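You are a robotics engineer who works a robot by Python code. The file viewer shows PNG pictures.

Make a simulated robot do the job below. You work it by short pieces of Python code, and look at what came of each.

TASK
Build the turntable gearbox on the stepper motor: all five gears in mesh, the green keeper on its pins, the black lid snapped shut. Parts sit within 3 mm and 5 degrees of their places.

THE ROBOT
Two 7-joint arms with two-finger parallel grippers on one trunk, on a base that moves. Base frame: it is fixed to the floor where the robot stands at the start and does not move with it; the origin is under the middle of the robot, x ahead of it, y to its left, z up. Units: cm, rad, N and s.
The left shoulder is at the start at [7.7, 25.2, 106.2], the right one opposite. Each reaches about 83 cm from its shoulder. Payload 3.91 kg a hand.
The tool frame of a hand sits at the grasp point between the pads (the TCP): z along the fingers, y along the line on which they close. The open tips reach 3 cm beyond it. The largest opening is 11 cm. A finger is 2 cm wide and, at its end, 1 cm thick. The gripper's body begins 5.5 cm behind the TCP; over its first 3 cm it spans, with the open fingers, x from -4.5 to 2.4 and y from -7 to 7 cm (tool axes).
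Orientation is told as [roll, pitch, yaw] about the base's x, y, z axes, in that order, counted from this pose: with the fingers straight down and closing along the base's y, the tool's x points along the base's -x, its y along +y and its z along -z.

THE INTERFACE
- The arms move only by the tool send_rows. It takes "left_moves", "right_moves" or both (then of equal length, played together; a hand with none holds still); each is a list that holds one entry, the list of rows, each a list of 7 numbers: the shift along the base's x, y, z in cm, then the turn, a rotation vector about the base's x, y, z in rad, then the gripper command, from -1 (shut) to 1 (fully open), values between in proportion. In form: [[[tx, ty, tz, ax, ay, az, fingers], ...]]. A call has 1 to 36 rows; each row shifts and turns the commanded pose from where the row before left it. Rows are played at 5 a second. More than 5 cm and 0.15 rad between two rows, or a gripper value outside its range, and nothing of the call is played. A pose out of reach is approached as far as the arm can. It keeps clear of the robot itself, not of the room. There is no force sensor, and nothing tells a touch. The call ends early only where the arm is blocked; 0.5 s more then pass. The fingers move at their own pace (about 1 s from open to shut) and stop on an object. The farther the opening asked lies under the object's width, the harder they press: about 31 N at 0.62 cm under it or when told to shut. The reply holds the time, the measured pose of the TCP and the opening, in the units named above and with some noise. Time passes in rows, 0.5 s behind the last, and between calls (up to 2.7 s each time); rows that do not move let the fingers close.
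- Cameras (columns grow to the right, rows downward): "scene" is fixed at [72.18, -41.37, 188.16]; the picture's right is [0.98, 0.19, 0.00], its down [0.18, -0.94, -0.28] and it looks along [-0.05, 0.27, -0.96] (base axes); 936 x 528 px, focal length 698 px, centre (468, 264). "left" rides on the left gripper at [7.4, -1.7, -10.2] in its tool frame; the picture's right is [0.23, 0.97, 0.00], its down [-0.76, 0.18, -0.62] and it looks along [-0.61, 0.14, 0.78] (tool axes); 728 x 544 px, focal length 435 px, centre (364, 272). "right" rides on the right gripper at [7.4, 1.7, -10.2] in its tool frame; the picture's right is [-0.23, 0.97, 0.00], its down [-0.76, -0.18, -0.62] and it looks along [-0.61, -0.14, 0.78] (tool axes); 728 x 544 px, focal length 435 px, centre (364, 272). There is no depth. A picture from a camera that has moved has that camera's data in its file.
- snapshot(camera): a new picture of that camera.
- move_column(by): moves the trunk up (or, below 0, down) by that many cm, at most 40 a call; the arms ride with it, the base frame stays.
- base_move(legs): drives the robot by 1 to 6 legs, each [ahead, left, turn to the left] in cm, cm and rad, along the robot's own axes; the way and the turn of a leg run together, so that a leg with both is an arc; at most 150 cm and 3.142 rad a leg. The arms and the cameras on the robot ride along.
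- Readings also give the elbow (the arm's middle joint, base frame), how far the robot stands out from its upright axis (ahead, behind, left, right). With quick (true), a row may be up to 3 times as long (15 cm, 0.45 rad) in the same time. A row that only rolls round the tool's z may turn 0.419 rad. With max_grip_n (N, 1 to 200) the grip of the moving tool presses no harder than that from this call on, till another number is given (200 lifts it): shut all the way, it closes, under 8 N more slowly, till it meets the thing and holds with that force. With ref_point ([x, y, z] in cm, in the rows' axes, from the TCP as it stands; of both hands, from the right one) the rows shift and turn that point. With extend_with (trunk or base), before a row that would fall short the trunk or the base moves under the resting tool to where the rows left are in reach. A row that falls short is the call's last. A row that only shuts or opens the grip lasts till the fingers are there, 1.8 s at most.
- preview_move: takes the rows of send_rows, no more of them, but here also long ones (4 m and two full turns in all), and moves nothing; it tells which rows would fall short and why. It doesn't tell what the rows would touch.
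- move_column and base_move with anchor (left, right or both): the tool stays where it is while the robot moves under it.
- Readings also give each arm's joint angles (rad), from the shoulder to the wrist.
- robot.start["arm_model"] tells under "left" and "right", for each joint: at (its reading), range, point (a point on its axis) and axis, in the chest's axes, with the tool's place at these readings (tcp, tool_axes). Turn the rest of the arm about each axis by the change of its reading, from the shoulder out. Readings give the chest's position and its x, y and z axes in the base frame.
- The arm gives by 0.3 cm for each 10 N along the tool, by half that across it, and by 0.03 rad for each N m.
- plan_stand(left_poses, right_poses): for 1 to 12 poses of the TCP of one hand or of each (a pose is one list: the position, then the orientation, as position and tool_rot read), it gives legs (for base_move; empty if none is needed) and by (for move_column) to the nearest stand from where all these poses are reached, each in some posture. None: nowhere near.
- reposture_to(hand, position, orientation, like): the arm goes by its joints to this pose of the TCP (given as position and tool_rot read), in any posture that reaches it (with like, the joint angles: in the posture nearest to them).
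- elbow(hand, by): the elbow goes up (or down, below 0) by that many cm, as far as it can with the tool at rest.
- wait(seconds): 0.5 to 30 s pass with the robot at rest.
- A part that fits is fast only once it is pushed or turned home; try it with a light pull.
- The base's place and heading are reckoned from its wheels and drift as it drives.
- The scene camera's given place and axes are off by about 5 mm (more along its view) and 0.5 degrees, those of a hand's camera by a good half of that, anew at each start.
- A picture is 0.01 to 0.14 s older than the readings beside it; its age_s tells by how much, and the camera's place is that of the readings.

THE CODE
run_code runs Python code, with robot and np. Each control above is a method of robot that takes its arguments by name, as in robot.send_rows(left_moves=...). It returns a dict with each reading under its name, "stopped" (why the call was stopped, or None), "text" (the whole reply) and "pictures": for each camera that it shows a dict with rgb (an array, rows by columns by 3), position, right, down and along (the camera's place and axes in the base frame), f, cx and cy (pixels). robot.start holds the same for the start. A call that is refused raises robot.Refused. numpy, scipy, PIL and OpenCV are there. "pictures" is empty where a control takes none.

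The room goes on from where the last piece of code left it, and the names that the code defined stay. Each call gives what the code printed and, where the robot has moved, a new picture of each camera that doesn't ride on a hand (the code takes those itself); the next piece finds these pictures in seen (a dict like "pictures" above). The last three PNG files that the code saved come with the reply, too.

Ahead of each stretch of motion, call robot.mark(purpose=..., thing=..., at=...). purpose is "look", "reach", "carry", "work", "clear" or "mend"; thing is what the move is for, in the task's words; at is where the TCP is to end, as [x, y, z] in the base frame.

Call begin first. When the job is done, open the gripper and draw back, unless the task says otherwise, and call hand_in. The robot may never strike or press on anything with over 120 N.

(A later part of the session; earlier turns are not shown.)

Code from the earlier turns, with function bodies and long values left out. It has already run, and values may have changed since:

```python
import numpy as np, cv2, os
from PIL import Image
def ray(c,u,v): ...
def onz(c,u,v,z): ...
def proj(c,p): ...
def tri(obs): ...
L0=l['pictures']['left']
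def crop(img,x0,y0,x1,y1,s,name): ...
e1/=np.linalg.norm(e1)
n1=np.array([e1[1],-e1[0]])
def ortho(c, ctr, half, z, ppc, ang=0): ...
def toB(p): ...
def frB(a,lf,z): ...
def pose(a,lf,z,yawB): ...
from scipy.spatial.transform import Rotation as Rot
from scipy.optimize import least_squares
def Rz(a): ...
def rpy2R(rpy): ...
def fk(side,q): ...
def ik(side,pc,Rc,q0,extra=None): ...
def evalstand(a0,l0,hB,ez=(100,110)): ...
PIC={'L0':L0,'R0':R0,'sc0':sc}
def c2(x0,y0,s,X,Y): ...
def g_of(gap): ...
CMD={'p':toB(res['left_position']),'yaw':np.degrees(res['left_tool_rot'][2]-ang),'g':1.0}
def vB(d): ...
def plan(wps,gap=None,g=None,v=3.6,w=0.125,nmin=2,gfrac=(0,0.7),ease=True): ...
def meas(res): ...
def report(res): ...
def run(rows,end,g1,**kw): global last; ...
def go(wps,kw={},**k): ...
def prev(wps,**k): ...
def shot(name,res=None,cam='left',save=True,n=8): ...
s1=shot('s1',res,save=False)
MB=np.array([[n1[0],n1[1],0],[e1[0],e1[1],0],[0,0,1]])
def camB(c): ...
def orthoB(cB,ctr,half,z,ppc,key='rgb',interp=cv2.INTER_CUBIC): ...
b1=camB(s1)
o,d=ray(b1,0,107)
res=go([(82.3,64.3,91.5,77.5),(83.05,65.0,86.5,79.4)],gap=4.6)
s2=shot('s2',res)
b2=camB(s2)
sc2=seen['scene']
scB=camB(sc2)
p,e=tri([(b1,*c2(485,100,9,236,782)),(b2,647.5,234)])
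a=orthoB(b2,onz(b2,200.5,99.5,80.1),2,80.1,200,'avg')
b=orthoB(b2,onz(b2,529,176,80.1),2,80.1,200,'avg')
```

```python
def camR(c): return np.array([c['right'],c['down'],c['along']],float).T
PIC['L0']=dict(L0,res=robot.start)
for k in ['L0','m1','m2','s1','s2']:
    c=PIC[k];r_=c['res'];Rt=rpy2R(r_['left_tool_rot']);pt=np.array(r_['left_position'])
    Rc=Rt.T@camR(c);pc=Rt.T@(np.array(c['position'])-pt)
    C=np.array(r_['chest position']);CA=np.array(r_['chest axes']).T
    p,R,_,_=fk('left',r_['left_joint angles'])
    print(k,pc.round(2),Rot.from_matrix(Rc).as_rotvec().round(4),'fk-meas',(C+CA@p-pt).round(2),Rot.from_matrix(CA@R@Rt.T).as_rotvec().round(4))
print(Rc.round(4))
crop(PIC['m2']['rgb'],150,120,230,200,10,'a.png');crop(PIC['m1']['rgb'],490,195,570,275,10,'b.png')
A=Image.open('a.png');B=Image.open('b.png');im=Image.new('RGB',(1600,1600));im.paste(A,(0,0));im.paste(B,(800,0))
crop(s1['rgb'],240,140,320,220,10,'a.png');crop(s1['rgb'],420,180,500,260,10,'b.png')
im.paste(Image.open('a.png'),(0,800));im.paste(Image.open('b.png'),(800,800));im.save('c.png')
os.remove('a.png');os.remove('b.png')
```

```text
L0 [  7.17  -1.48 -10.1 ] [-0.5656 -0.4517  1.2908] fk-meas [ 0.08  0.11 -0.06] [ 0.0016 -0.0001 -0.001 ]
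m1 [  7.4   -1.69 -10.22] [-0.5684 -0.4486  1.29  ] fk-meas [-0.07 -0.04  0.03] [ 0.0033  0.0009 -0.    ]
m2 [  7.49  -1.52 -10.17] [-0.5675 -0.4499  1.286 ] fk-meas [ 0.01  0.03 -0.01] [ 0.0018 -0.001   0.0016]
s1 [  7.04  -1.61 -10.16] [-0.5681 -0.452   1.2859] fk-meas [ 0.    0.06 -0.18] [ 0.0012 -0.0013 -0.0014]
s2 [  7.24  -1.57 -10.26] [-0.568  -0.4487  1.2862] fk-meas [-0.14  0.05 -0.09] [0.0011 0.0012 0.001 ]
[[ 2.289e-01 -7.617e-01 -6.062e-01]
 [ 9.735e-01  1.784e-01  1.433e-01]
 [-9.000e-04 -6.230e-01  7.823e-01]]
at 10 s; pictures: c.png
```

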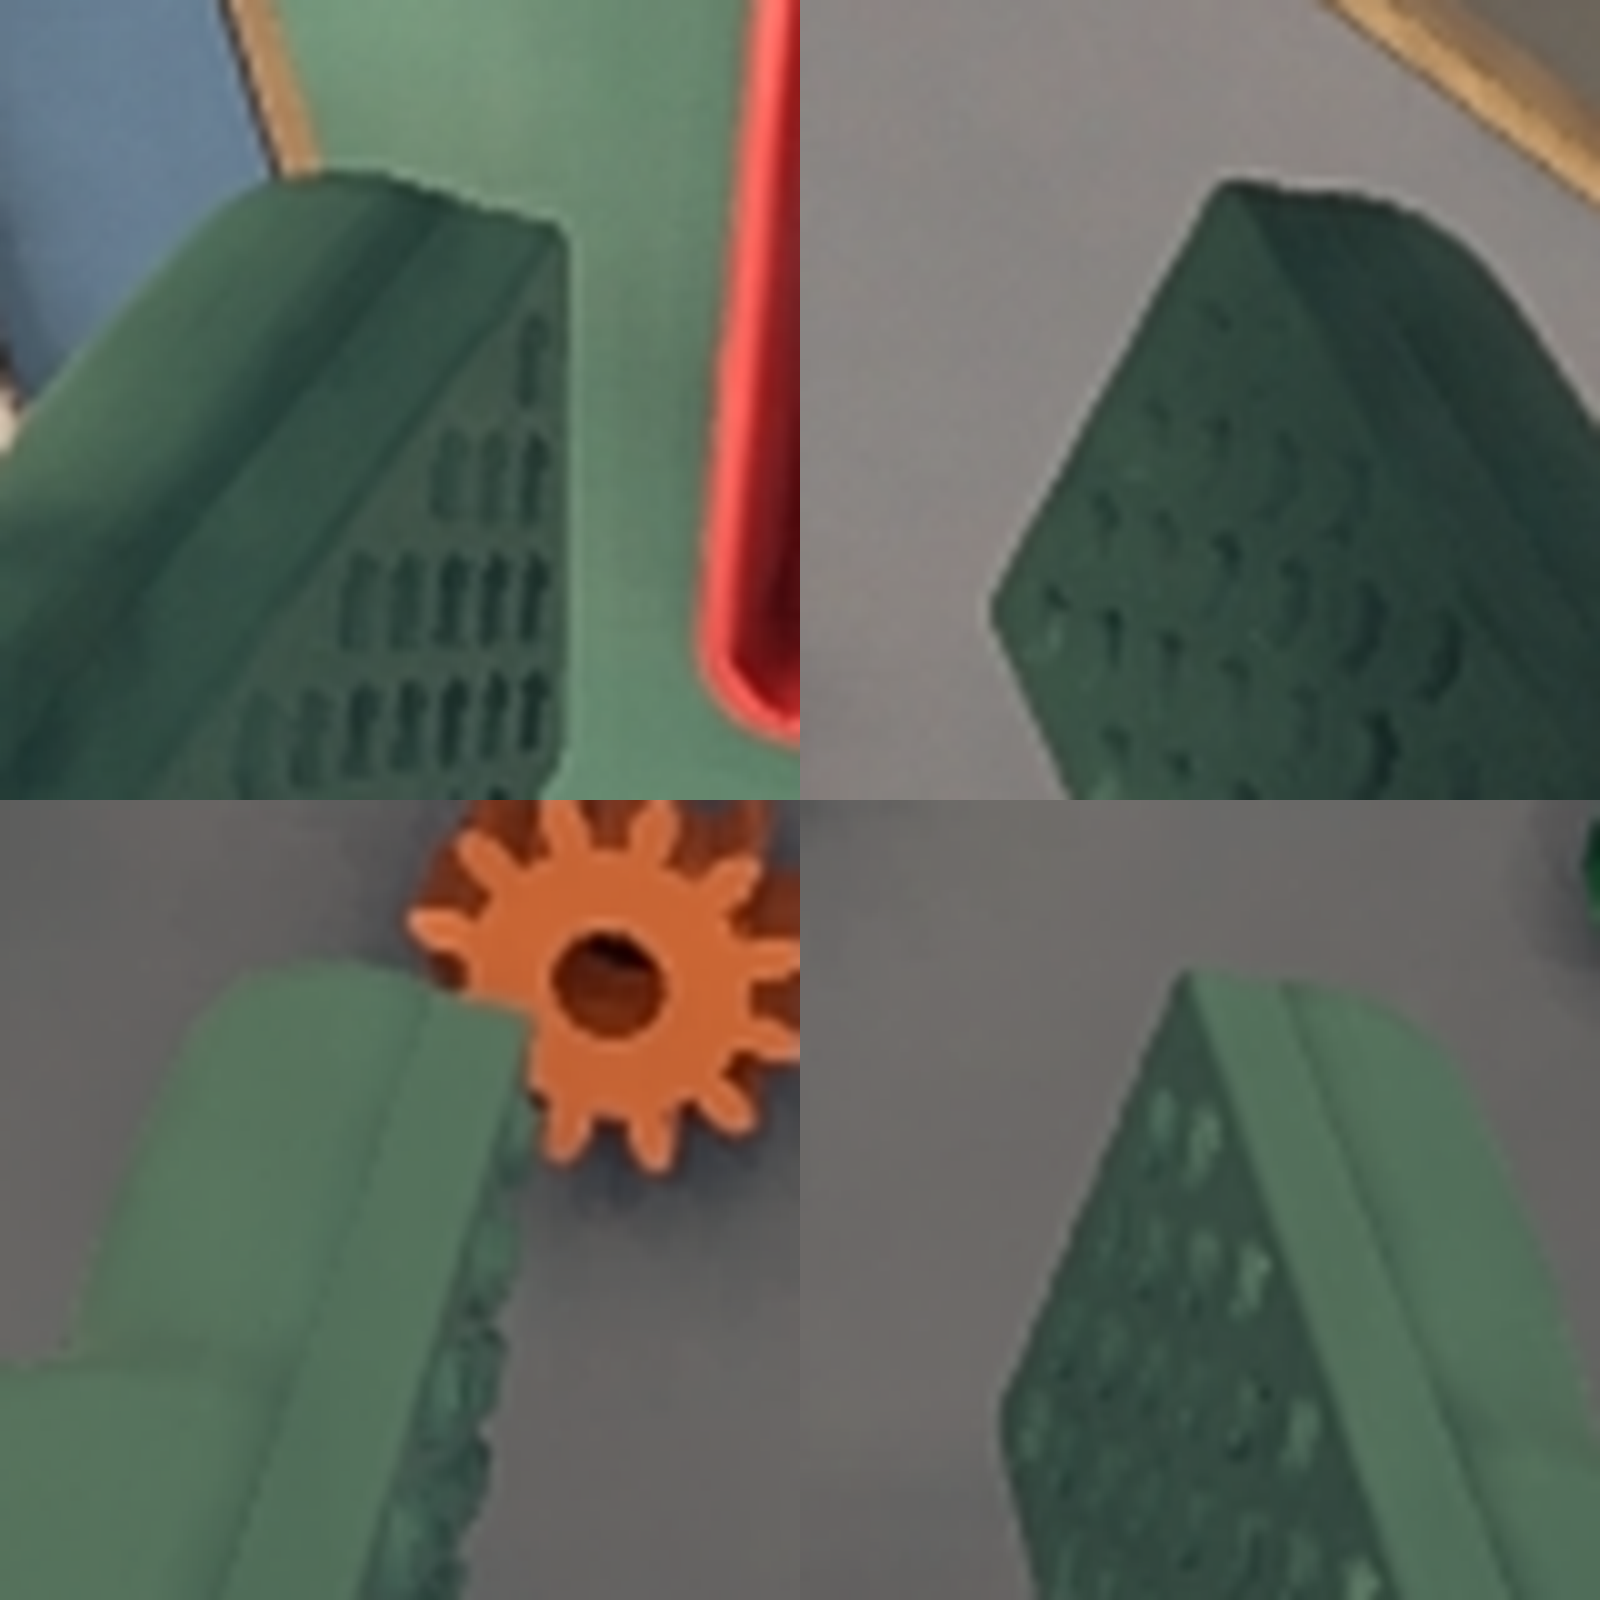

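```python
RC0=Rot.from_rotvec([-0.5675,-0.4502,1.2878]).as_matrix();PC0=np.array([7.37,-1.66,-10.2])
F=435.1
def projT(P,Rc,pc):
    q=(np.asarray(P,float)-pc)@Rc
    return np.stack([364+F*q[...,0]/q[...,2],272+F*q[...,1]/q[...,2]],-1)
FING=[(11.0,-1,1,207.0,142.8),(11.0,-1,-1,207.0,196.0),(11.0,1,1,532.3,212.8),(11.0,1,-1,509.0,256.0),
(5.52,-1,1,293.3,161.5),(5.52,1,1,458.5,196.7),(5.52,1,-1,440.0,242.0),(4.6,-1,1,307.0,164.3),(4.6,1,1,446.2,194.0),(4.6,1,-1,428.0,240.0)]
def fres(x):
    Rc=Rot.from_rotvec(x[:3]).as_matrix()@RC0;pc=PC0+x[3:6];r=[]
    for gap,sy,sx,u,v in FING:
        r+=list((projT([sx*x[6],sy*(gap/2+x[8]),x[7]],Rc,pc)-[u,v])/0.4)
    return r+list(x[:3]/0.005)+list(x[3:6]/0.25)+[(x[7]-3)/0.3,x[8]/0.1]
sol=least_squares(fres,np.array([0,0,0,0,0,0,1,3,0.]));print(sol.x.round(4),np.round(sol.fun[:20]*0.4,2))
print(np.sqrt(np.diag(np.linalg.inv(sol.jac.T@sol.jac))).round(4))
for j4 in [0.035,0.2,0.3,0.4,0.5,0.6,0.7,0.826]:
    P=fk('left',[2,1.4,-1.4,j4,-1.6,1.5,-2])[2];print(j4,np.linalg.norm(P[5]-P[1]).round(2))
prev([(85.25,64.4,85.0,68),(85.25,64.4,82.2,68)],gap=11)
```

```text
[ 5.5000e-03 -4.0000e-04  2.1000e-03 -2.7000e-02 -2.2580e-01 -4.2200e-02
  9.6920e-01  3.0608e+00  8.7900e-02] [ 0.04  0.07 -0.28 -0.01  0.03 -0.18 -0.21 -0.14 -0.04 -0.14  0.2   0.13
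  0.    0.22  0.29  0.06 -0.22  0.11  0.14 -0.13]
[0.003  0.0045 0.0017 0.0646 0.0534 0.1933 0.0062 0.1946 0.0124]
0.035 64.1
0.2 64.29
0.3 64.19
0.4 63.93
0.5 63.51
0.6 62.93
0.7 62.19
0.826 61.04
4 every row is in reach
at 10 s; pictures: scene
```

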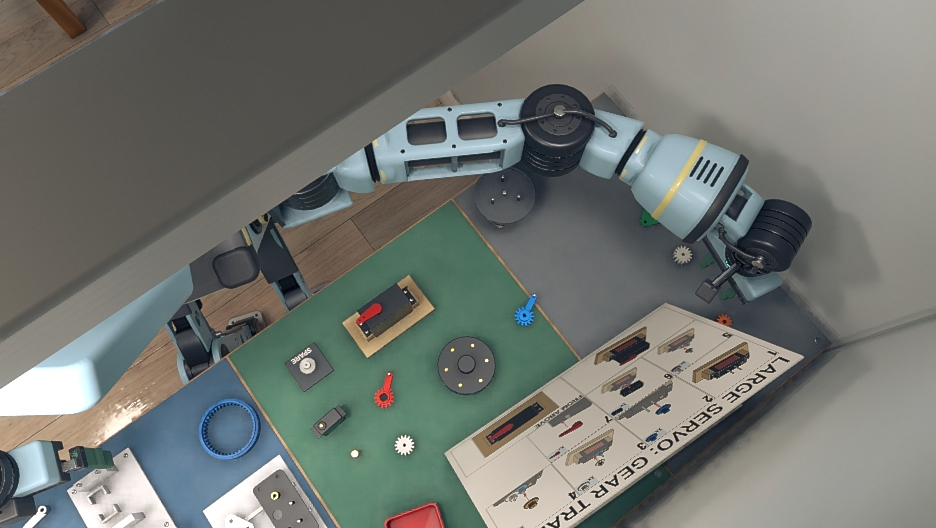

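```python
from scipy.ndimage import gaussian_filter, map_coordinates
from scipy.optimize import minimize
CAL={'R':Rot.from_rotvec(sol.x[:3]).as_matrix()@RC0,'p':PC0+sol.x[3:6]}
def toolB(c):
    r_=c['res'];return MB@np.array(r_['left_position']),MB@rpy2R(r_['left_tool_rot'])
def cam(c,pose=None):
    if isinstance(c,str): c=PIC[c]
    p,R=pose if pose is not None else toolB(c);Rc=R@CAL['R']
    d=dict(c);d.update(position=p+R@CAL['p'],right=Rc[:,0],down=Rc[:,1],along=Rc[:,2]);return d
MOD=0.18
def gear_contour(N,bore,m=MOD):
    rp=m*N/2;rt=rp+m;rr=rp-1.25*m
    prof=[(rr+0.03,0.115),(rp-0.12,0.125),(rp-0.05,0.128),(rp+0.02,0.115),(rp+0.09,0.09),(rt-0.02,0.058)]
    P=[];Nn=[]
    for k in range(N):
        c,s=np.cos(2*np.pi*k/N),np.sin(2*np.pi*k/N);R=np.array([[c,-s],[s,c]])
        pr=np.array(prof);sl=np.gradient(pr[:,1],pr[:,0])
        for (r,h),d in zip(prof,sl):
            for sg in(-1,1):
                n=np.array([-d,sg]);P.append(R@[r,sg*h]);Nn.append(R@n/np.linalg.norm(n))
        for h in(-0.02,0.02): P.append(R@[rt,h]);Nn.append(R@[1,0])
        for da in(-0.04,0,0.04):
            a=np.pi/N+da/rr;u=np.array([np.cos(a),np.sin(a)]);P.append(R@u*rr);Nn.append(R@u)
    for a in np.arange(30)*2*np.pi/30:
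        u=np.array([np.cos(a),np.sin(a)]);P.append(u*bore);Nn.append(-u)
    return np.array(P),np.array(Nn)
GC={'sun':gear_contour(12,0.35),'pl':gear_contour(15,0.28)}
def place(P,x,tilt=(0,0)):
    c,s=np.cos(np.radians(x[3])),np.sin(np.radians(x[3]))
    Q=P@np.array([[c,s],[-s,c]]);return np.c_[Q+x[:2],x[2]+Q@np.array(tilt)]
def samp(I,uv): return map_coordinates(I,[uv[...,1]-0.5,uv[...,0]-0.5],order=3,prefilter=False,mode='nearest')
def chan(c,kind):
    A=c['avg'] if 'avg' in c else c['rgb'].astype(np.float32)
    return {'sun':A[...,0]-0.3*A[...,2],'pl':A.mean(-1)}[kind]
def fingermask(c):
    A=c['avg'] if 'avg' in c else c['rgb'].astype(np.float32)
    return cv2.dilate(((A[...,1]-A[...,0])>12).astype(np.uint8),np.ones((5,5),np.uint8))>0
def fitgear(cB,kind,x0,freez=True,mask=None,phs=True,sig=0.6):
    P,Nn=GC[kind];N=12 if kind=='sun' else 15;I=gaussian_filter(chan(cB,kind),sig);x0=np.array(x0,float)
    def sc_(x,eps,ok):
        a=proj(cB,place((P-eps*Nn)[ok],x));b=proj(cB,place((P+eps*Nn)[ok],x));return -np.mean(samp(I,a)-samp(I,b))
    ok=np.ones(len(P),bool)
    if phs:
        ph=np.arange(0,360/N,1.0);x0[3]=ph[np.argmin([sc_(np.r_[x0[:3],p],0.06,ok) for p in ph])]
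    for eps in(0.07,0.035):
        if mask is not None:
            uv=proj(cB,place(P,x0)).astype(int);ok=~mask[np.clip(uv[:,1],0,543),np.clip(uv[:,0],0,727)]
        d=x0[:3]-cB['position'];d=d/abs(d[2])
        def X(y): return np.r_[x0[:3]+np.r_[y[:2],0]*0.05+(d*y[3]*0.2 if freez else 0),x0[3]+y[2]*2]
        o=minimize(lambda y:sc_(X(y),eps,ok),np.zeros(4),method='Nelder-Mead',options={'initial_simplex':np.vstack([np.zeros(4),np.eye(4)]),'xatol':1e-2,'fatol':1e-3});x0=X(o.x)
    return x0,-o.fun,proj(cB,x0[:3])
def overlay(cB,ptsets,box,s,name,gain=1.0):
    x0,y0,x1,y1=box;im=np.array(Image.fromarray(np.clip(cB['rgb'][y0:y1,x0:x1]*gain,0,255).astype(np.uint8)).resize(((x1-x0)*s,(y1-y0)*s),Image.BICUBIC))
    cols=[(0,255,255),(255,0,255),(255,255,0),(0,255,0),(255,0,0),(0,0,255)]
    for i,Pn in enumerate(ptsets):
        for u,v in np.atleast_2d(proj(cB,Pn)): cv2.circle(im,(int(((u-x0)*s-0.5)*4),int(((v-y0)*s-0.5)*4)),6,cols[i%6],-1,cv2.LINE_AA,2)
    Image.fromarray(im).save(name)
c1,c2_=cam('s1'),cam('s2')
for c,kind,uv in[(c1,'pl',(409.7,157.4)),(c2_,'pl',(529,176)),(c1,'sun',(301,158.4)),(c2_,'sun',(200.5,99.5))]:
    x,sco,uvc=fitgear(c,kind,np.r_[onz(c,*uv,80.1),0],mask=fingermask(c));print(c['name'],kind,x.round(3),round(sco,1),uvc.round(2),'at z80.1',onz(c,*uvc,80.1).round(2))
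overlay(c2_,[place(GC['sun'][0],x),place(GC['sun'][0],x-[0,0,1.05,0])[::3]],(150,45,255,145),10,'a.png')
```

```text
s1 pl [76.785 65.084 80.336  5.512] 51.8 [409.76 157.56] at z80.1 [76.77 65.19 80.1 ]
s2 pl [76.658 65.157 80.344  5.582] 63.9 [528.99 176.17] at z80.1 [76.55 65.27 80.1 ]
s1 sun [83.356 64.538 80.368  4.68 ] 35.8 [300.88 158.57] at z80.1 [83.41 64.65 80.1 ]
s2 sun [89.442 62.718 80.341  1.046] 65.0 [200.6  100.18] at z80.1 [89.53 62.8  80.1 ]
at 10 s; pictures: a.png
```

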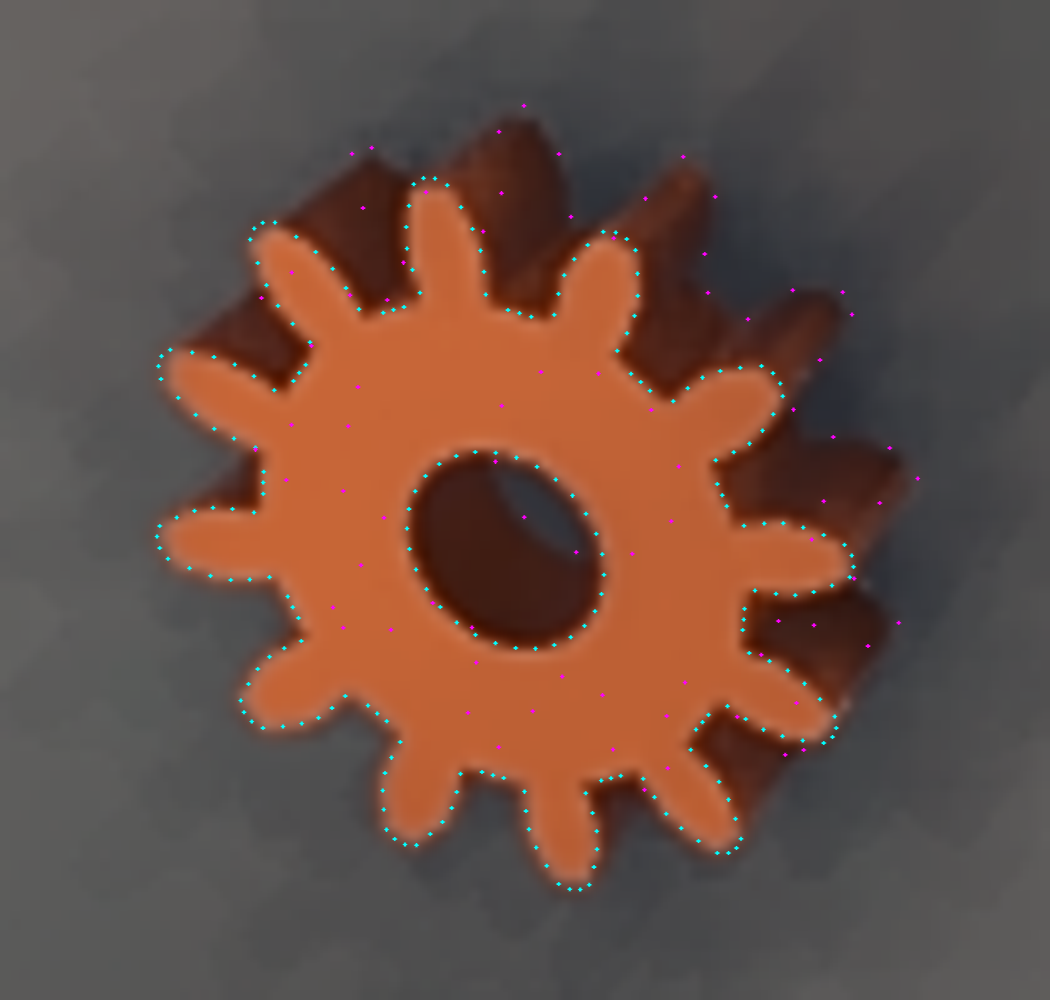

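```python
def ydir(yaw): return np.array([-np.sin(np.radians(yaw)),np.cos(np.radians(yaw))])
def fdir(yaw): return np.array([np.cos(np.radians(yaw)),np.sin(np.radians(yaw))])
sun=x.copy();print('card',onz(c1,319,20,79.35))
tp=sun[:2]+3.9*ydir(68);print(tp)
robot.mark(purpose='reach',thing='orange sun gear',at=[float(v) for v in frB(tp[0],tp[1],82.7)])
res=go([(tp[0],tp[1],84.6,68)],gap=11,nmin=4,gfrac=(0,0.75))
s3=shot('s3',res);c3=cam('s3')
x,sco,uvc=fitgear(c3,'sun',sun,mask=fingermask(c3));print(x.round(3),sco)
p,R=toolB(s3);print('in tool',(R.T@(x[:3]-p)).round(2))
crop(seen['scene']['rgb'],640,170,840,380,5,'b.png')
```

```text
card [81.22753566 57.51013232 79.35      ]
[85.82595433 64.17884947]
t 10.9 stopped None | cmd [85.83 64.18 84.6 ] 68.0 | meas-cmd [-0.04 -0.02 -0.08] -0.02 rp [0.004, -0.001] gap 11.0
   q [1.991, 1.293, -1.438, 0.634, -1.592, 1.538, -2.353] elbow [ 59.2  49.4 104.6] chest [21.93, -21.78, 106.97] base [18.49, -16.76, -1.005]
[89.497 62.591 80.431 31.062] 51.020565032958984
in tool [ 0.07 -4.04  4.07]
at 11 s; pictures: scene, s3.png, b.png
```

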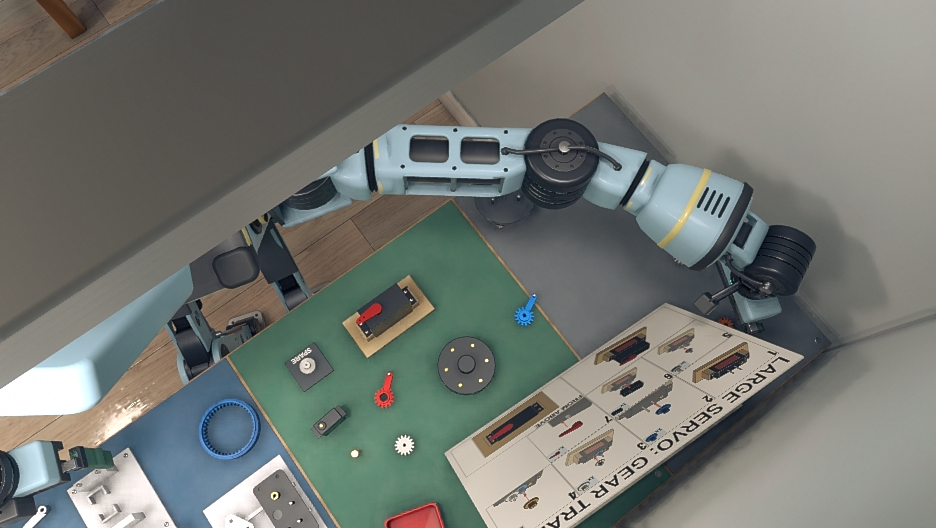

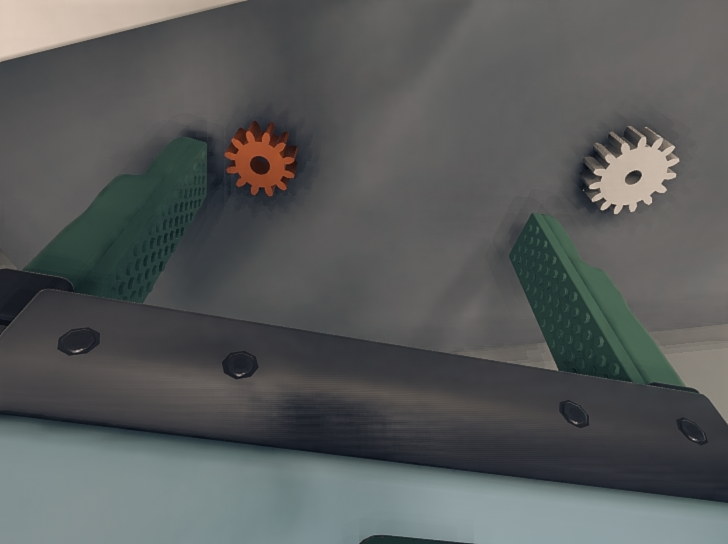

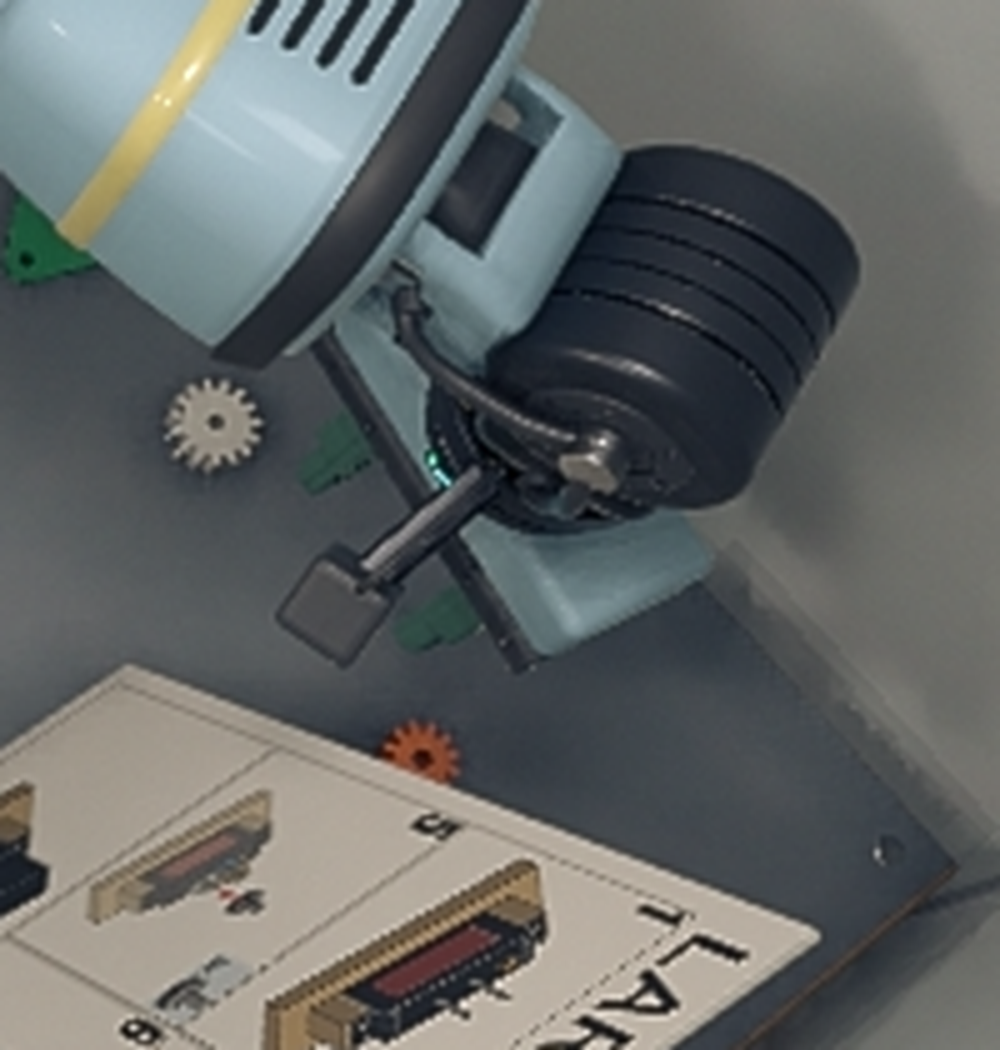

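```python
def plane(c,a,b):
    o,d1=ray(c,*a);_,d2=ray(c,*b);n=np.cross(d1,d2);n/=np.linalg.norm(n);return n,n@o
PL=[plane(c3,(0,62),(248,0)),plane(c1,(0,107),(319,20))]
for z in(80,85,88,91.5,95):
    A=np.array([n[:2] for n,d in PL]);b=np.array([d-n[2]*z for n,d in PL])
    n,d=PL[0]; 
    # with the edge in the upright plane square to the card's foot
    A2=np.array([n[:2],[0.0643,1]]);b2_=np.array([d-n[2]*z,57.51+0.0643*81.23])
    n,d=PL[1];A3=np.array([n[:2],[0.0643,1]]);b3_=np.array([d-n[2]*z,57.51+0.0643*81.23])
    print(z,np.linalg.solve(A,b).round(1),np.linalg.solve(A2,b2_).round(1),np.linalg.solve(A3,b3_).round(1))
print(c3['position'].round(1))
crop(seen['scene']['rgb'],640,200,840,400,5,'b.png')
```

```text
80 [81.4 57.5] [81.8 57.5] [81.6 57.5]
85 [84.5 57.3] [84.9 57.3] [84.7 57.3]
88 [86.3 57.1] [86.7 57.2] [86.5 57.2]
91.5 [88.4 57. ] [88.8 57. ] [88.6 57. ]
95 [90.6 56.9] [91.  56.9] [90.8 56.9]
[84.8 56.6 94.7]
at 11 s; pictures: b.png
```

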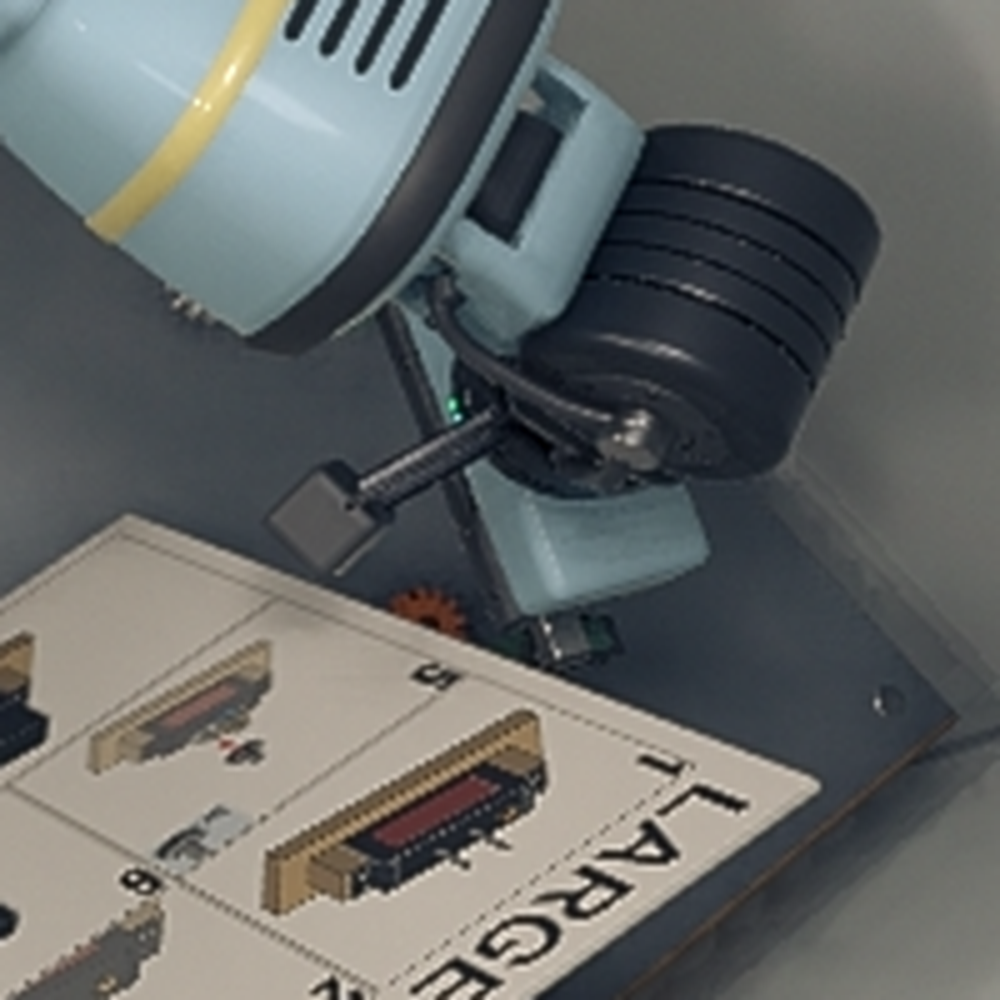

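```python
tp=CMD['p'][:2]-0.12*ydir(68)
rows,end,g1=plan([(tp[0],tp[1],82.88,68)],nmin=3)
for gp in (9.5,8,6.5,5,3.6): rows.append([0,0,0,0,0,0,g_of(gp)])
rows.append([0,0,0,0,0,0,-1.0])
res=run(rows,end,-1.0)
s4=shot('s4',res);c4=cam('s4')
p,R=toolB(s4)
x,sco,uvc=fitgear(c4,'sun',np.r_[p[:2],80.4,0],mask=fingermask(c4));print(x.round(3),sco)
print('in tool',(R.T@(x[:3]-p)).round(2))
overlay(c4,[place(GC['sun'][0],x)],(300,130,450,270),7,'a.png')
```

```text
t 14.6 stopped None | cmd [85.94 64.13 82.88] 68.0 | meas-cmd [0.04 0.01 0.19] 0.04 rp [0.001, 0.0] gap 2.19
   q [1.948, 1.281, -1.435, 0.613, -1.566, 1.501, -2.363] elbow [ 59.1  49.2 104.2] chest [21.89, -21.79, 106.97] base [18.49, -16.76, -1.005]
[85.929 64.16  80.634 22.942] 43.712886810302734
in tool [0.   0.05 2.44]
at 15 s; pictures: scene, s4.png, a.png
```

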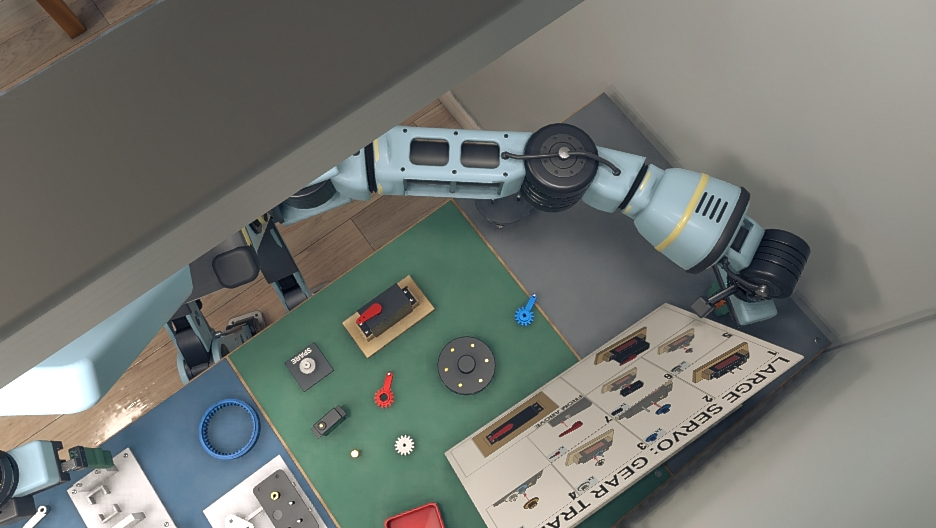

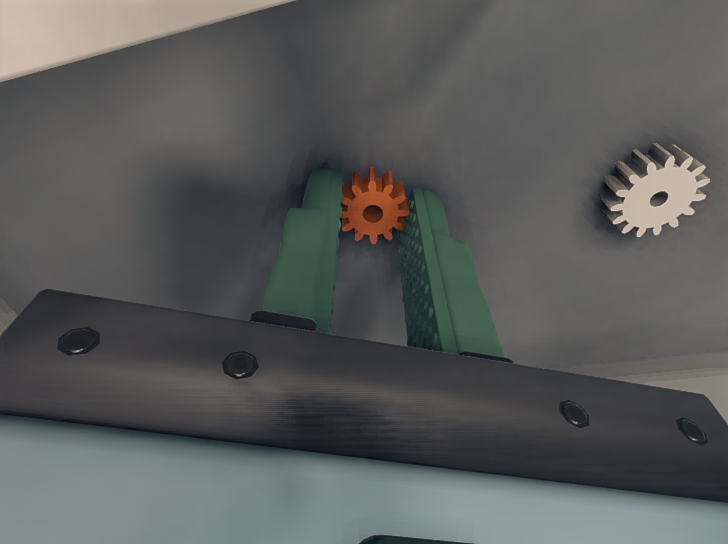

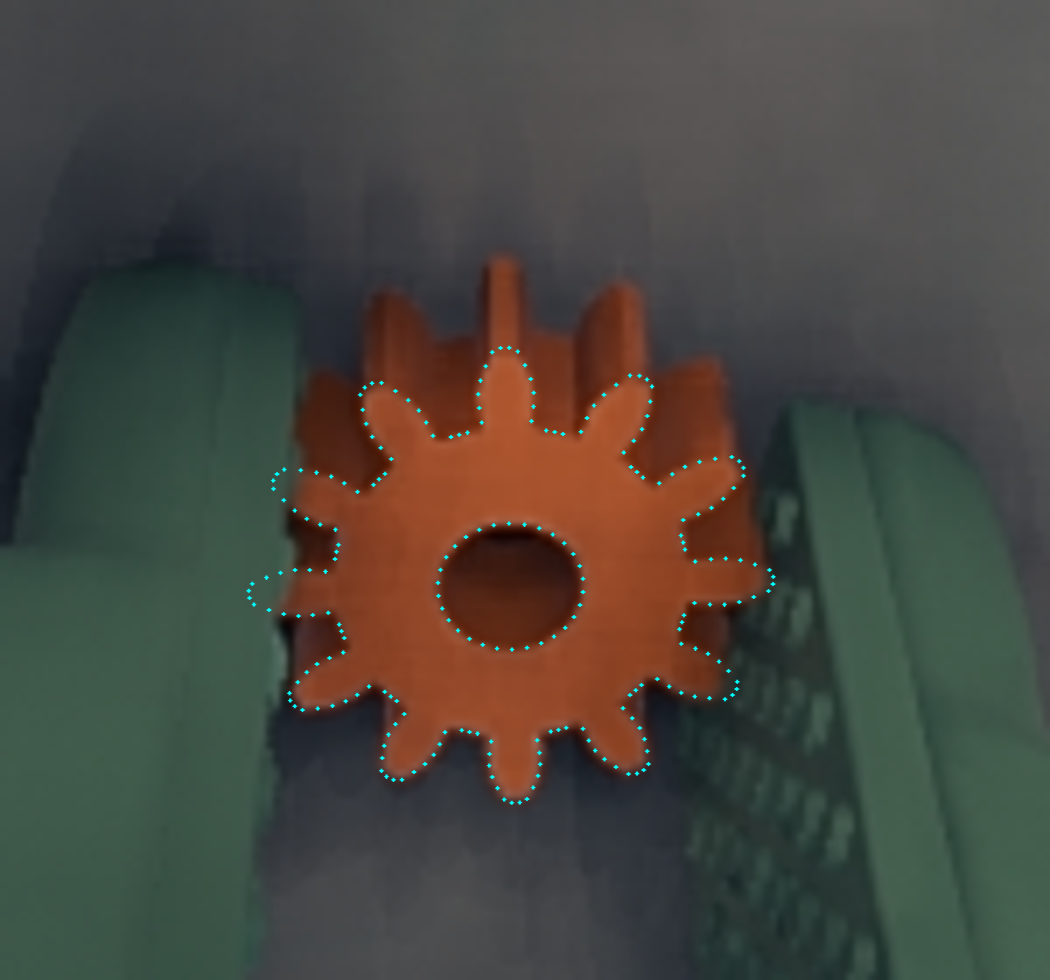

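```python
d=-0.38*fdir(68);end=np.r_[CMD['p'][:2]+d,CMD['p'][2]-0.05,68]
dv=[float(v) for v in vB(np.r_[d,-0.05])]
rows=[[0,0,0,0,0,0,g_of(3.0)],dv+[0,0,0,g_of(3.0)],[0,0,0,0,0,0,g_of(3.0)],[0,0,0,0,0,0,-1.0]]
res=run(rows,end,-1.0)
s5=shot('s5',res);c5=cam('s5')
p,R=toolB(s5)
x,sco,uvc=fitgear(c5,'sun',np.r_[x[:3],0],mask=fingermask(c5));print(x.round(3),sco)
print('in tool',(R.T@(x[:3]-p)).round(2))
for k in ['s2','s3','s4','s5']:
    c=cam(k);xx,sco,uvc=fitgear(c,'pl',[76.7,65.15,80.4,0],mask=fingermask(c));print(k,xx.round(3),round(sco,1))
```

```text
t 16.0 stopped None | cmd [85.79 63.78 82.83] 68.0 | meas-cmd [-0.1  -0.    0.21] 0.15 rp [-0.003, -0.004] gap 2.19
   q [1.939, 1.311, -1.435, 0.679, -1.564, 1.494, -2.325] elbow [ 58.1  49.8 104.1] chest [21.82, -21.78, 107.13] base [18.49, -16.76, -1.005]
[85.985 63.718 80.991  7.853] 17.895816802978516
in tool [-0.04 -0.28  2.05]
s2 [76.658 65.157 80.344  5.584] 63.9
s3 [77.083 64.808 81.098 17.446] 20.7
s4 [77.093 64.875 80.961 17.627] 21.3
s5 [77.165 64.728 81.126 17.465] 21.4
at 16 s; pictures: scene, s5.png
```

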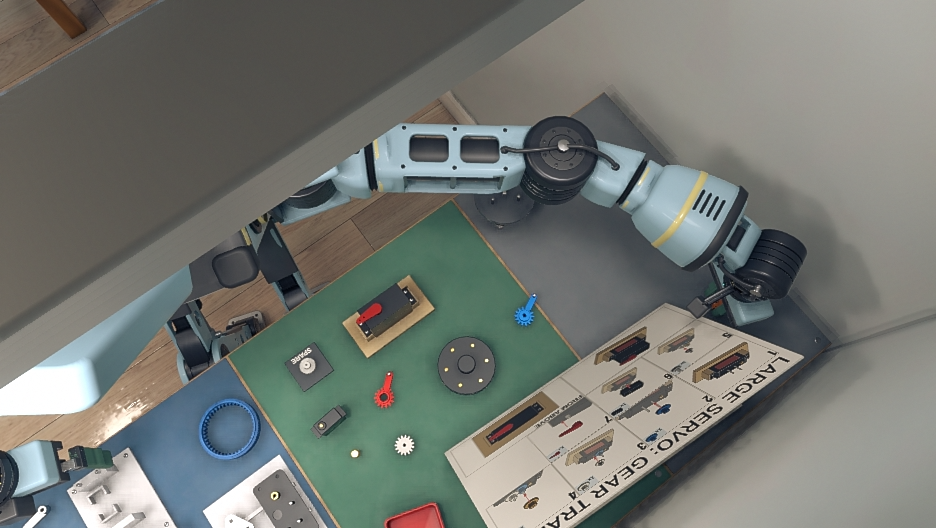

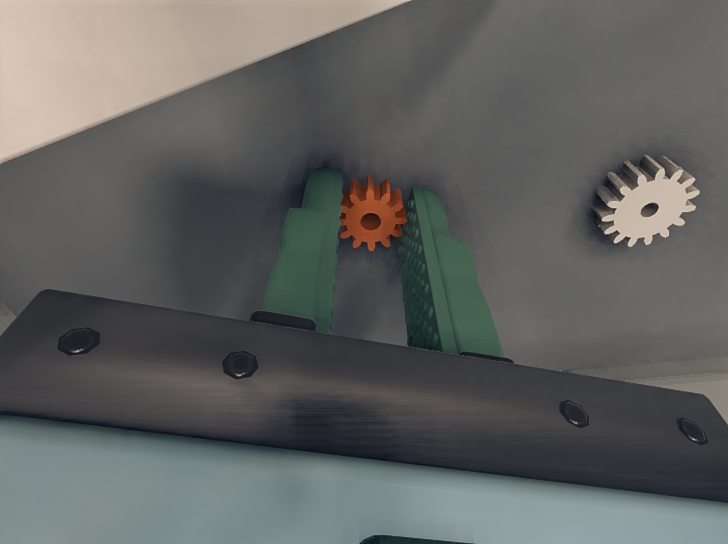

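```python
def findgear(cB,kind,x0,rng=0.5,mask='auto',freez=True):
    P,Nn=GC[kind];N=12 if kind=='sun' else 15;I=gaussian_filter(chan(cB,kind),1.0)
    if isinstance(mask,str): mask=fingermask(cB)
    best=(-1e9,None);P_=P[::2];N_=Nn[::2]
    g=np.arange(-rng,rng+1e-6,0.07);DA,DL=np.meshgrid(g,g);off=np.stack([DA.ravel(),DL.ravel(),0*DA.ravel()],-1)[:,None,:]
    for ph in np.arange(0,360/N,3.0):
        x=np.r_[x0[:3],ph];a=proj(cB,place(P_-0.07*N_,x)[None]+off);b=proj(cB,place(P_+0.07*N_,x)[None]+off)
        f=lambda uv:cv2.remap(I,(uv[...,0]-.5).astype(np.float32),(uv[...,1]-.5).astype(np.float32),cv2.INTER_LINEAR)
        s=(f(a)-f(b)).mean(1);i=s.argmax()
        if s[i]>best[0]: best=(s[i],np.r_[x[:3]+off[i,0],ph])
    return fitgear(cB,kind,best[1],mask=mask,phs=False,freez=freez)
p,R=toolB(s5)
x,sco,uvc=findgear(c5,'sun',np.r_[p[:2],80.55]);print(x.round(3),sco)
print('in tool',(R.T@(x[:3]-p)).round(2))
for k in ['s1','s2','s3','s4','s5']:
    c=cam(k);xx,sco,uvc=findgear(c,'pl',[76.7,65.15,80.4]);print(k,xx.round(3),round(sco,1),uvc.round(1))
for k in ['s1','s2','s3','s4','s5']:
    r_=PIC[k]['res'];C=np.array(r_['chest position']);CA=np.array(r_['chest axes']).T
    pf,Rf,_,_=fk('left',r_['left_joint angles']);pm,Rm=toolB(PIC[k])
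    print(k,'fk-meas',(MB@(C+CA@pf)-pm).round(2),Rot.from_matrix(MB@CA@Rf@Rm.T).as_rotvec().round(4),CA[:,0],C)
```

```text
[85.779 64.087 80.62  23.009] 41.74457931518555
in tool [-0.3   0.05  2.42]
s1 [76.785 65.084 80.337  5.514] 51.8 [409.8 157.6]
s2 [76.658 65.157 80.344  5.583] 63.9 [529.  176.2]
s3 [76.412 65.137 80.421  5.577] 68.7 [633.3 177.5]
s4 [76.531 65.105 80.534  5.653] 73.0 [658.9 199. ]
s5 [76.472 65.109 80.475  5.674] 71.8 [649.6 210. ]
s1 fk-meas [-0.04  0.05 -0.18] [ 0.0018 -0.0002 -0.0014] [ 0.4551 -0.7113 -0.5356] [ 21.93 -21.8  106.97]
s2 fk-meas [-0.14 -0.05 -0.09] [0.     0.0017 0.001 ] [ 0.4551 -0.7113 -0.5356] [ 21.92 -21.79 106.97]
s3 fk-meas [ 0.08 -0.06 -0.12] [-0.0008  0.0006 -0.0018] [ 0.4552 -0.7114 -0.5356] [ 21.93 -21.78 106.97]
s4 fk-meas [ 0.01 -0.05 -0.16] [ 0.0007 -0.0015 -0.0023] [ 0.4553 -0.7114 -0.5354] [ 21.89 -21.79 106.97]
s5 fk-meas [-0.04 -0.04 -0.  ] [ 0.0027  0.0021 -0.0025] [ 0.4554 -0.7114 -0.5353] [ 21.82 -21.78 107.13]
at 16 s; pictures: none, as the robot has not moved
```

```python
robot.mark(purpose='carry',thing='orange sun gear',at=[float(v) for v in frB(52.3,46.7,88.9)])
res=go([(85.4,63.8,85.5,68),(80,62,92,72),(63,53.5,96,85),(54,49.3,95,91.4)])
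s6=shot('s6',res);c6=cam('s6')
p,R=toolB(s6)
x,sco,uvc=findgear(c6,'sun',p+R@[-0.3,0.05,2.42],rng=0.2);print(x.round(3),sco)
print('in tool',(R.T@(x[:3]-p)).round(2))
crop(s6['rgb'],230,0,530,230,5,'a.png')
```

```text
t 19.2 stopped None | cmd [54.  49.3 95. ] 91.4 | meas-cmd [-0.07 -0.04 -0.03] -0.04 rp [0.005, -0.001] gap 2.19
   q [1.991, 2.419, -1.239, 2.299, -1.33, 1.677, -1.37] elbow [ 23.7  51.9 110.1] chest [21.96, -21.94, 107.05] base [18.49, -16.76, -1.005]
[53.865 49.559 92.558 16.11 ] 26.286540985107422
in tool [-0.3   0.05  2.41]
at 19 s; pictures: scene, s6.png, a.png
```

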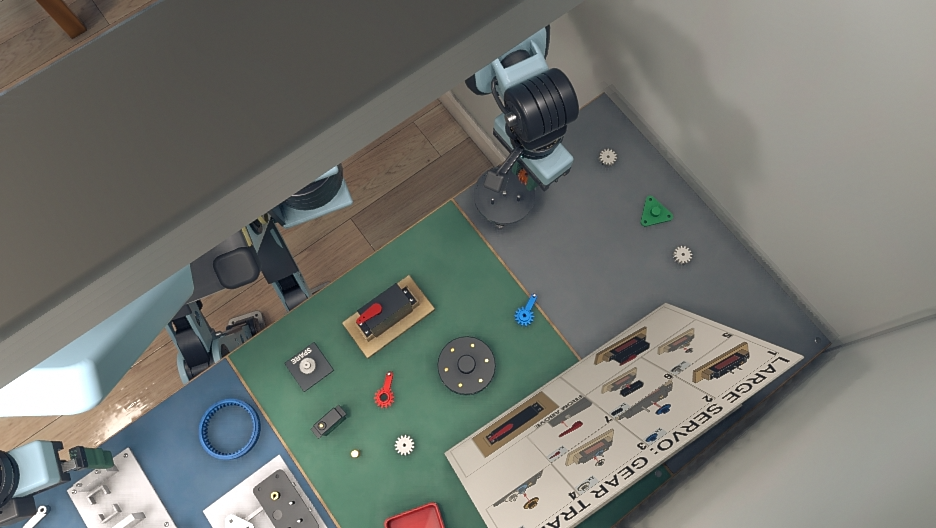

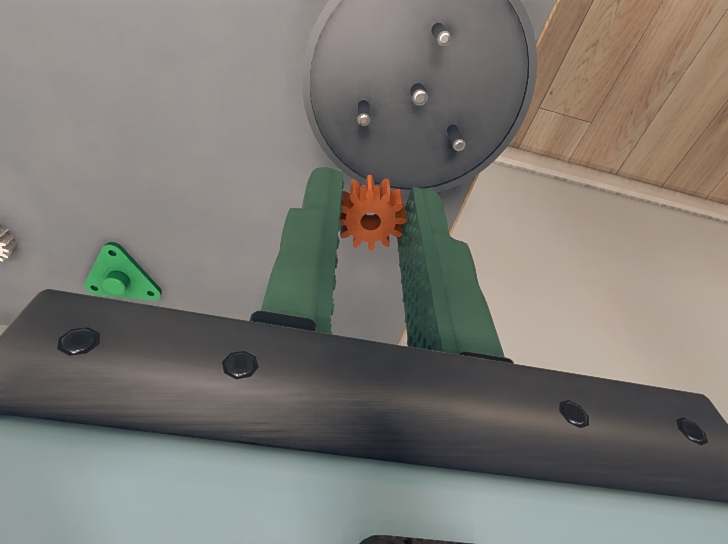

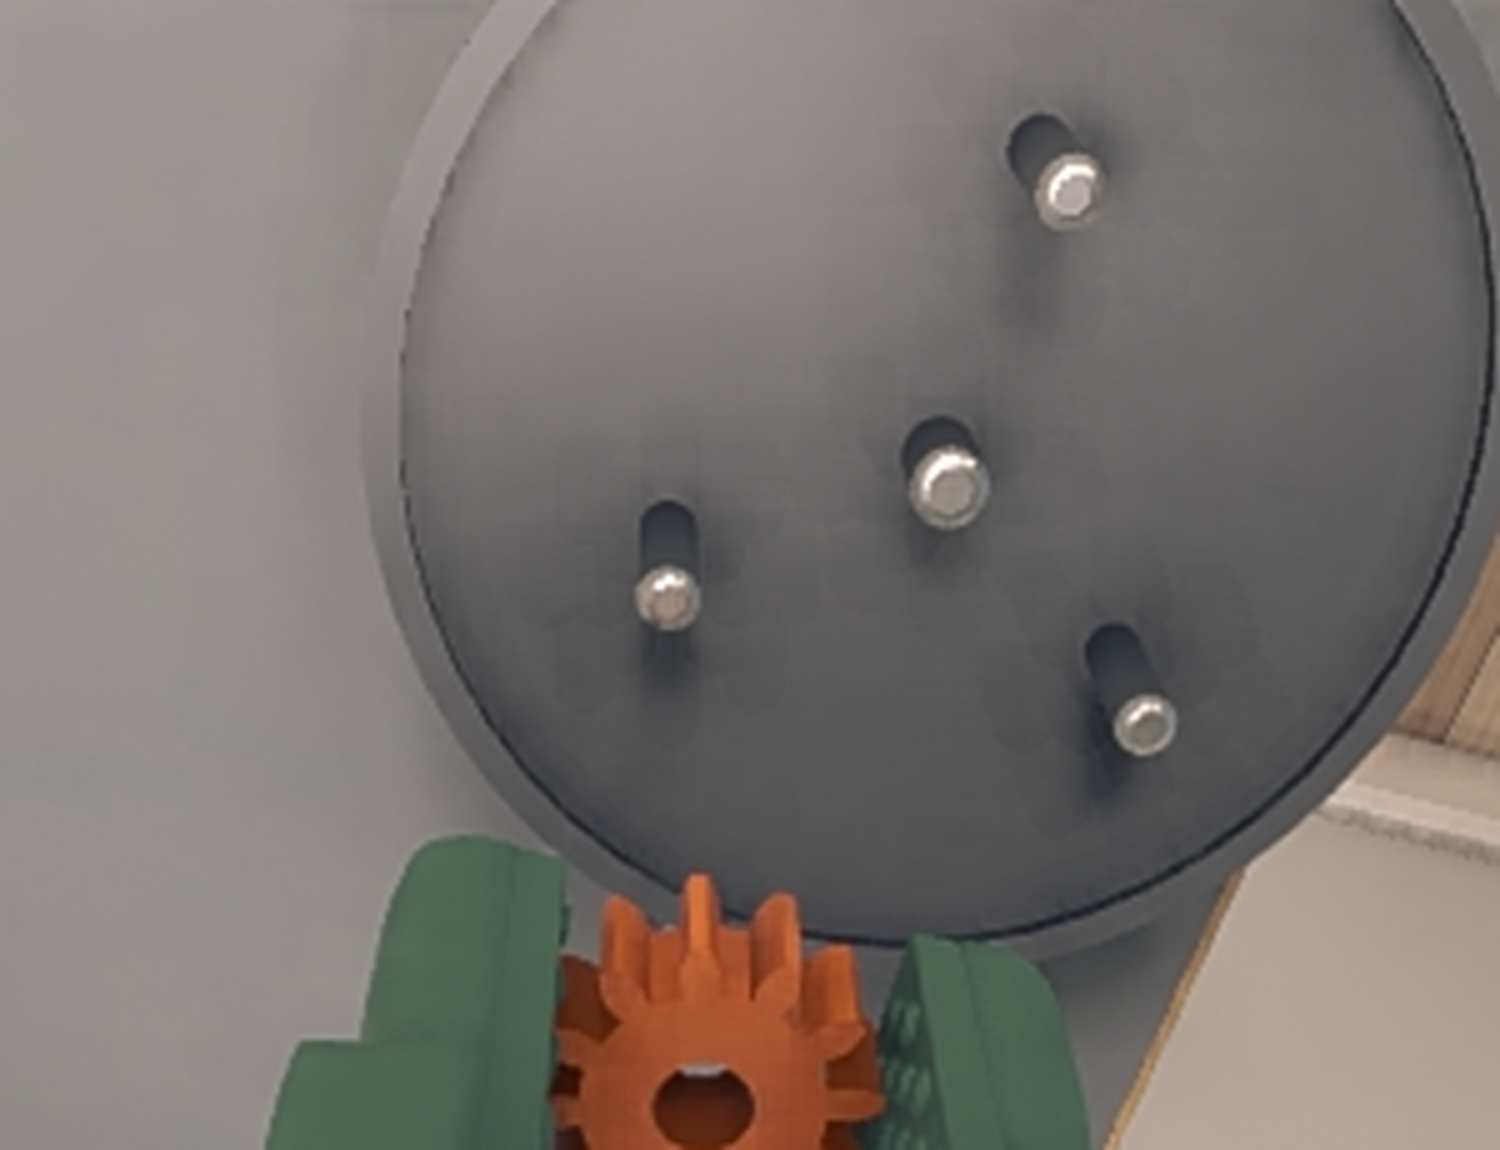

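```python
def circ(c,r,z,a0=0,a1=2*np.pi,n=24):
    a=np.linspace(a0,a1,n,endpoint=False)+(a1-a0)/n/2;u=np.c_[np.cos(a),np.sin(a),0*a]
    return np.r_[c[:2],z]+r*u,u
def edge_res(cB,I,P,U,sign,w=1.6,ok=None):
    # sub-pixel edge along projected normals; returns target pixels, pixel normals, strength
    uv=proj(cB,P);t=proj(cB,P+0.01*np.cross([0,0,1],U))-uv;t/=np.linalg.norm(t,axis=1)[:,None]
    n=np.c_[t[:,1],-t[:,0]];o=proj(cB,P+0.01*U)-uv;n*=np.sign((n*o).sum(1))[:,None]
    s=np.arange(-w,w+1e-6,0.05);Q=uv[:,None]+s[None,:,None]*n[:,None]
    G=samp(I,Q-0.5*n[:,None])-samp(I,Q+0.5*n[:,None]);G=np.abs(G) if sign==0 else G*sign
    i=G.argmax(1);st=G.max(1);good=(i>0)&(i<len(s)-1)
    return uv+s[i][:,None]*n,n,st*good
def pinpos(x,k): a=np.radians(x[2]+120*k);return x[:2]+2.43*np.array([np.cos(a),np.sin(a)])
# x: a,l,rot,zplate, hpin(shoulder), hshaft(shoulder), rpin, rshaft
def plate_feats(x,cB,which=(0,1,2,3),base=True):
    Fs=[]
    for k in which:
        c=x[:2] if k==3 else pinpos(x,k);r=x[7] if k==3 else x[6];h=x[5] if k==3 else x[4]
        Fs.append(circ(c,r,x[3]+h)+(1,))
        if base:
            v=cB['position'][:2]-c;a=np.arctan2(v[1],v[0]);Fs.append(circ(c,r,x[3],a-1.5,a+1.5,14)+(-1,))
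    return Fs
def fitmodel(cB,I,feat,x0,free,ws=(2.5,1.5,1.0),mask=None,minst=3,verbose=True):
    x=np.array(x0,float)
    for w in ws:
        T_=[edge_res(cB,I,P,U,sg,w) for P,U,sg in feat(x)]
        tg=np.vstack([t[0] for t in T_]);nn=np.vstack([t[1] for t in T_]);st=np.hstack([t[2] for t in T_])
        ok=(st>minst)&(tg[:,0]>2)&(tg[:,0]<726)&(tg[:,1]>2)&(tg[:,1]<542)
        if mask is not None: ok&=~mask[np.clip(tg[:,1].astype(int),0,543),np.clip(tg[:,0].astype(int),0,727)]
        def f(y):
            xx=x.copy();xx[free]=y;P=np.vstack([q[0] for q in feat(xx)]);return ((proj(cB,P)-tg)*nn).sum(1)[ok]
        s=least_squares(f,x[free],loss='soft_l1',f_scale=0.25);x[free]=s.x
    if verbose: print('  n',ok.sum(),'/',len(ok),'rms %.2f'%np.sqrt(np.mean(s.fun**2)),'sd',(np.sqrt(np.diag(np.linalg.pinv(s.jac.T@s.jac)))*0.25).round(3))
    return x
def gray(c,sig=0.5): return gaussian_filter((c['avg'] if 'avg' in c else c['rgb'].astype(np.float32)).mean(-1),sig)
tips=[c2(230,0,5,*q) for q in[(668,597),(1145,724),(1070,191)]]
for z in(87.0,87.2,87.4):
    Q=np.array([onz(c6,*t,z) for t in tips]);ce=Q.mean(0);print(z,ce.round(2),np.linalg.norm(Q-ce,axis=1).round(3),np.degrees(np.arctan2(*(Q-ce)[:,1::-1].T)).round(1))
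x0=[ce[0],ce[1],29,85.5,1.7,0.9,0.25,0.31]
Q=np.array([onz(c6,*t,87.2) for t in tips]);x0[:2]=Q.mean(0)[:2]
PLT=fitmodel(c6,gray(c6),lambda x:plate_feats(x,c6),x0,list(range(8)),ws=(3,2,1.5,1.0));print(PLT.round(3))
overlay(c6,[f[0] for f in plate_feats(PLT,c6)],(345,10,485,165),9,'a.png',1.3)
```

```text
87.0 [52.34 46.92 87.  ] [2.47  2.477 2.475] [ 29.5 149.5 -90.4]
87.2 [52.38 46.86 87.2 ] [2.443 2.449 2.448] [ 29.5 149.5 -90.4]
87.4 [52.42 46.81 87.4 ] [2.415 2.422 2.421] [ 29.5 149.5 -90.4]
  n 135 / 152 rms 0.30 sd [0.003 0.004 0.044 0.018 0.014 0.017 0.002 0.003]
[52.394 46.847 29.529 85.547  1.807  1.021  0.249  0.311]
at 19 s; pictures: a.png
```

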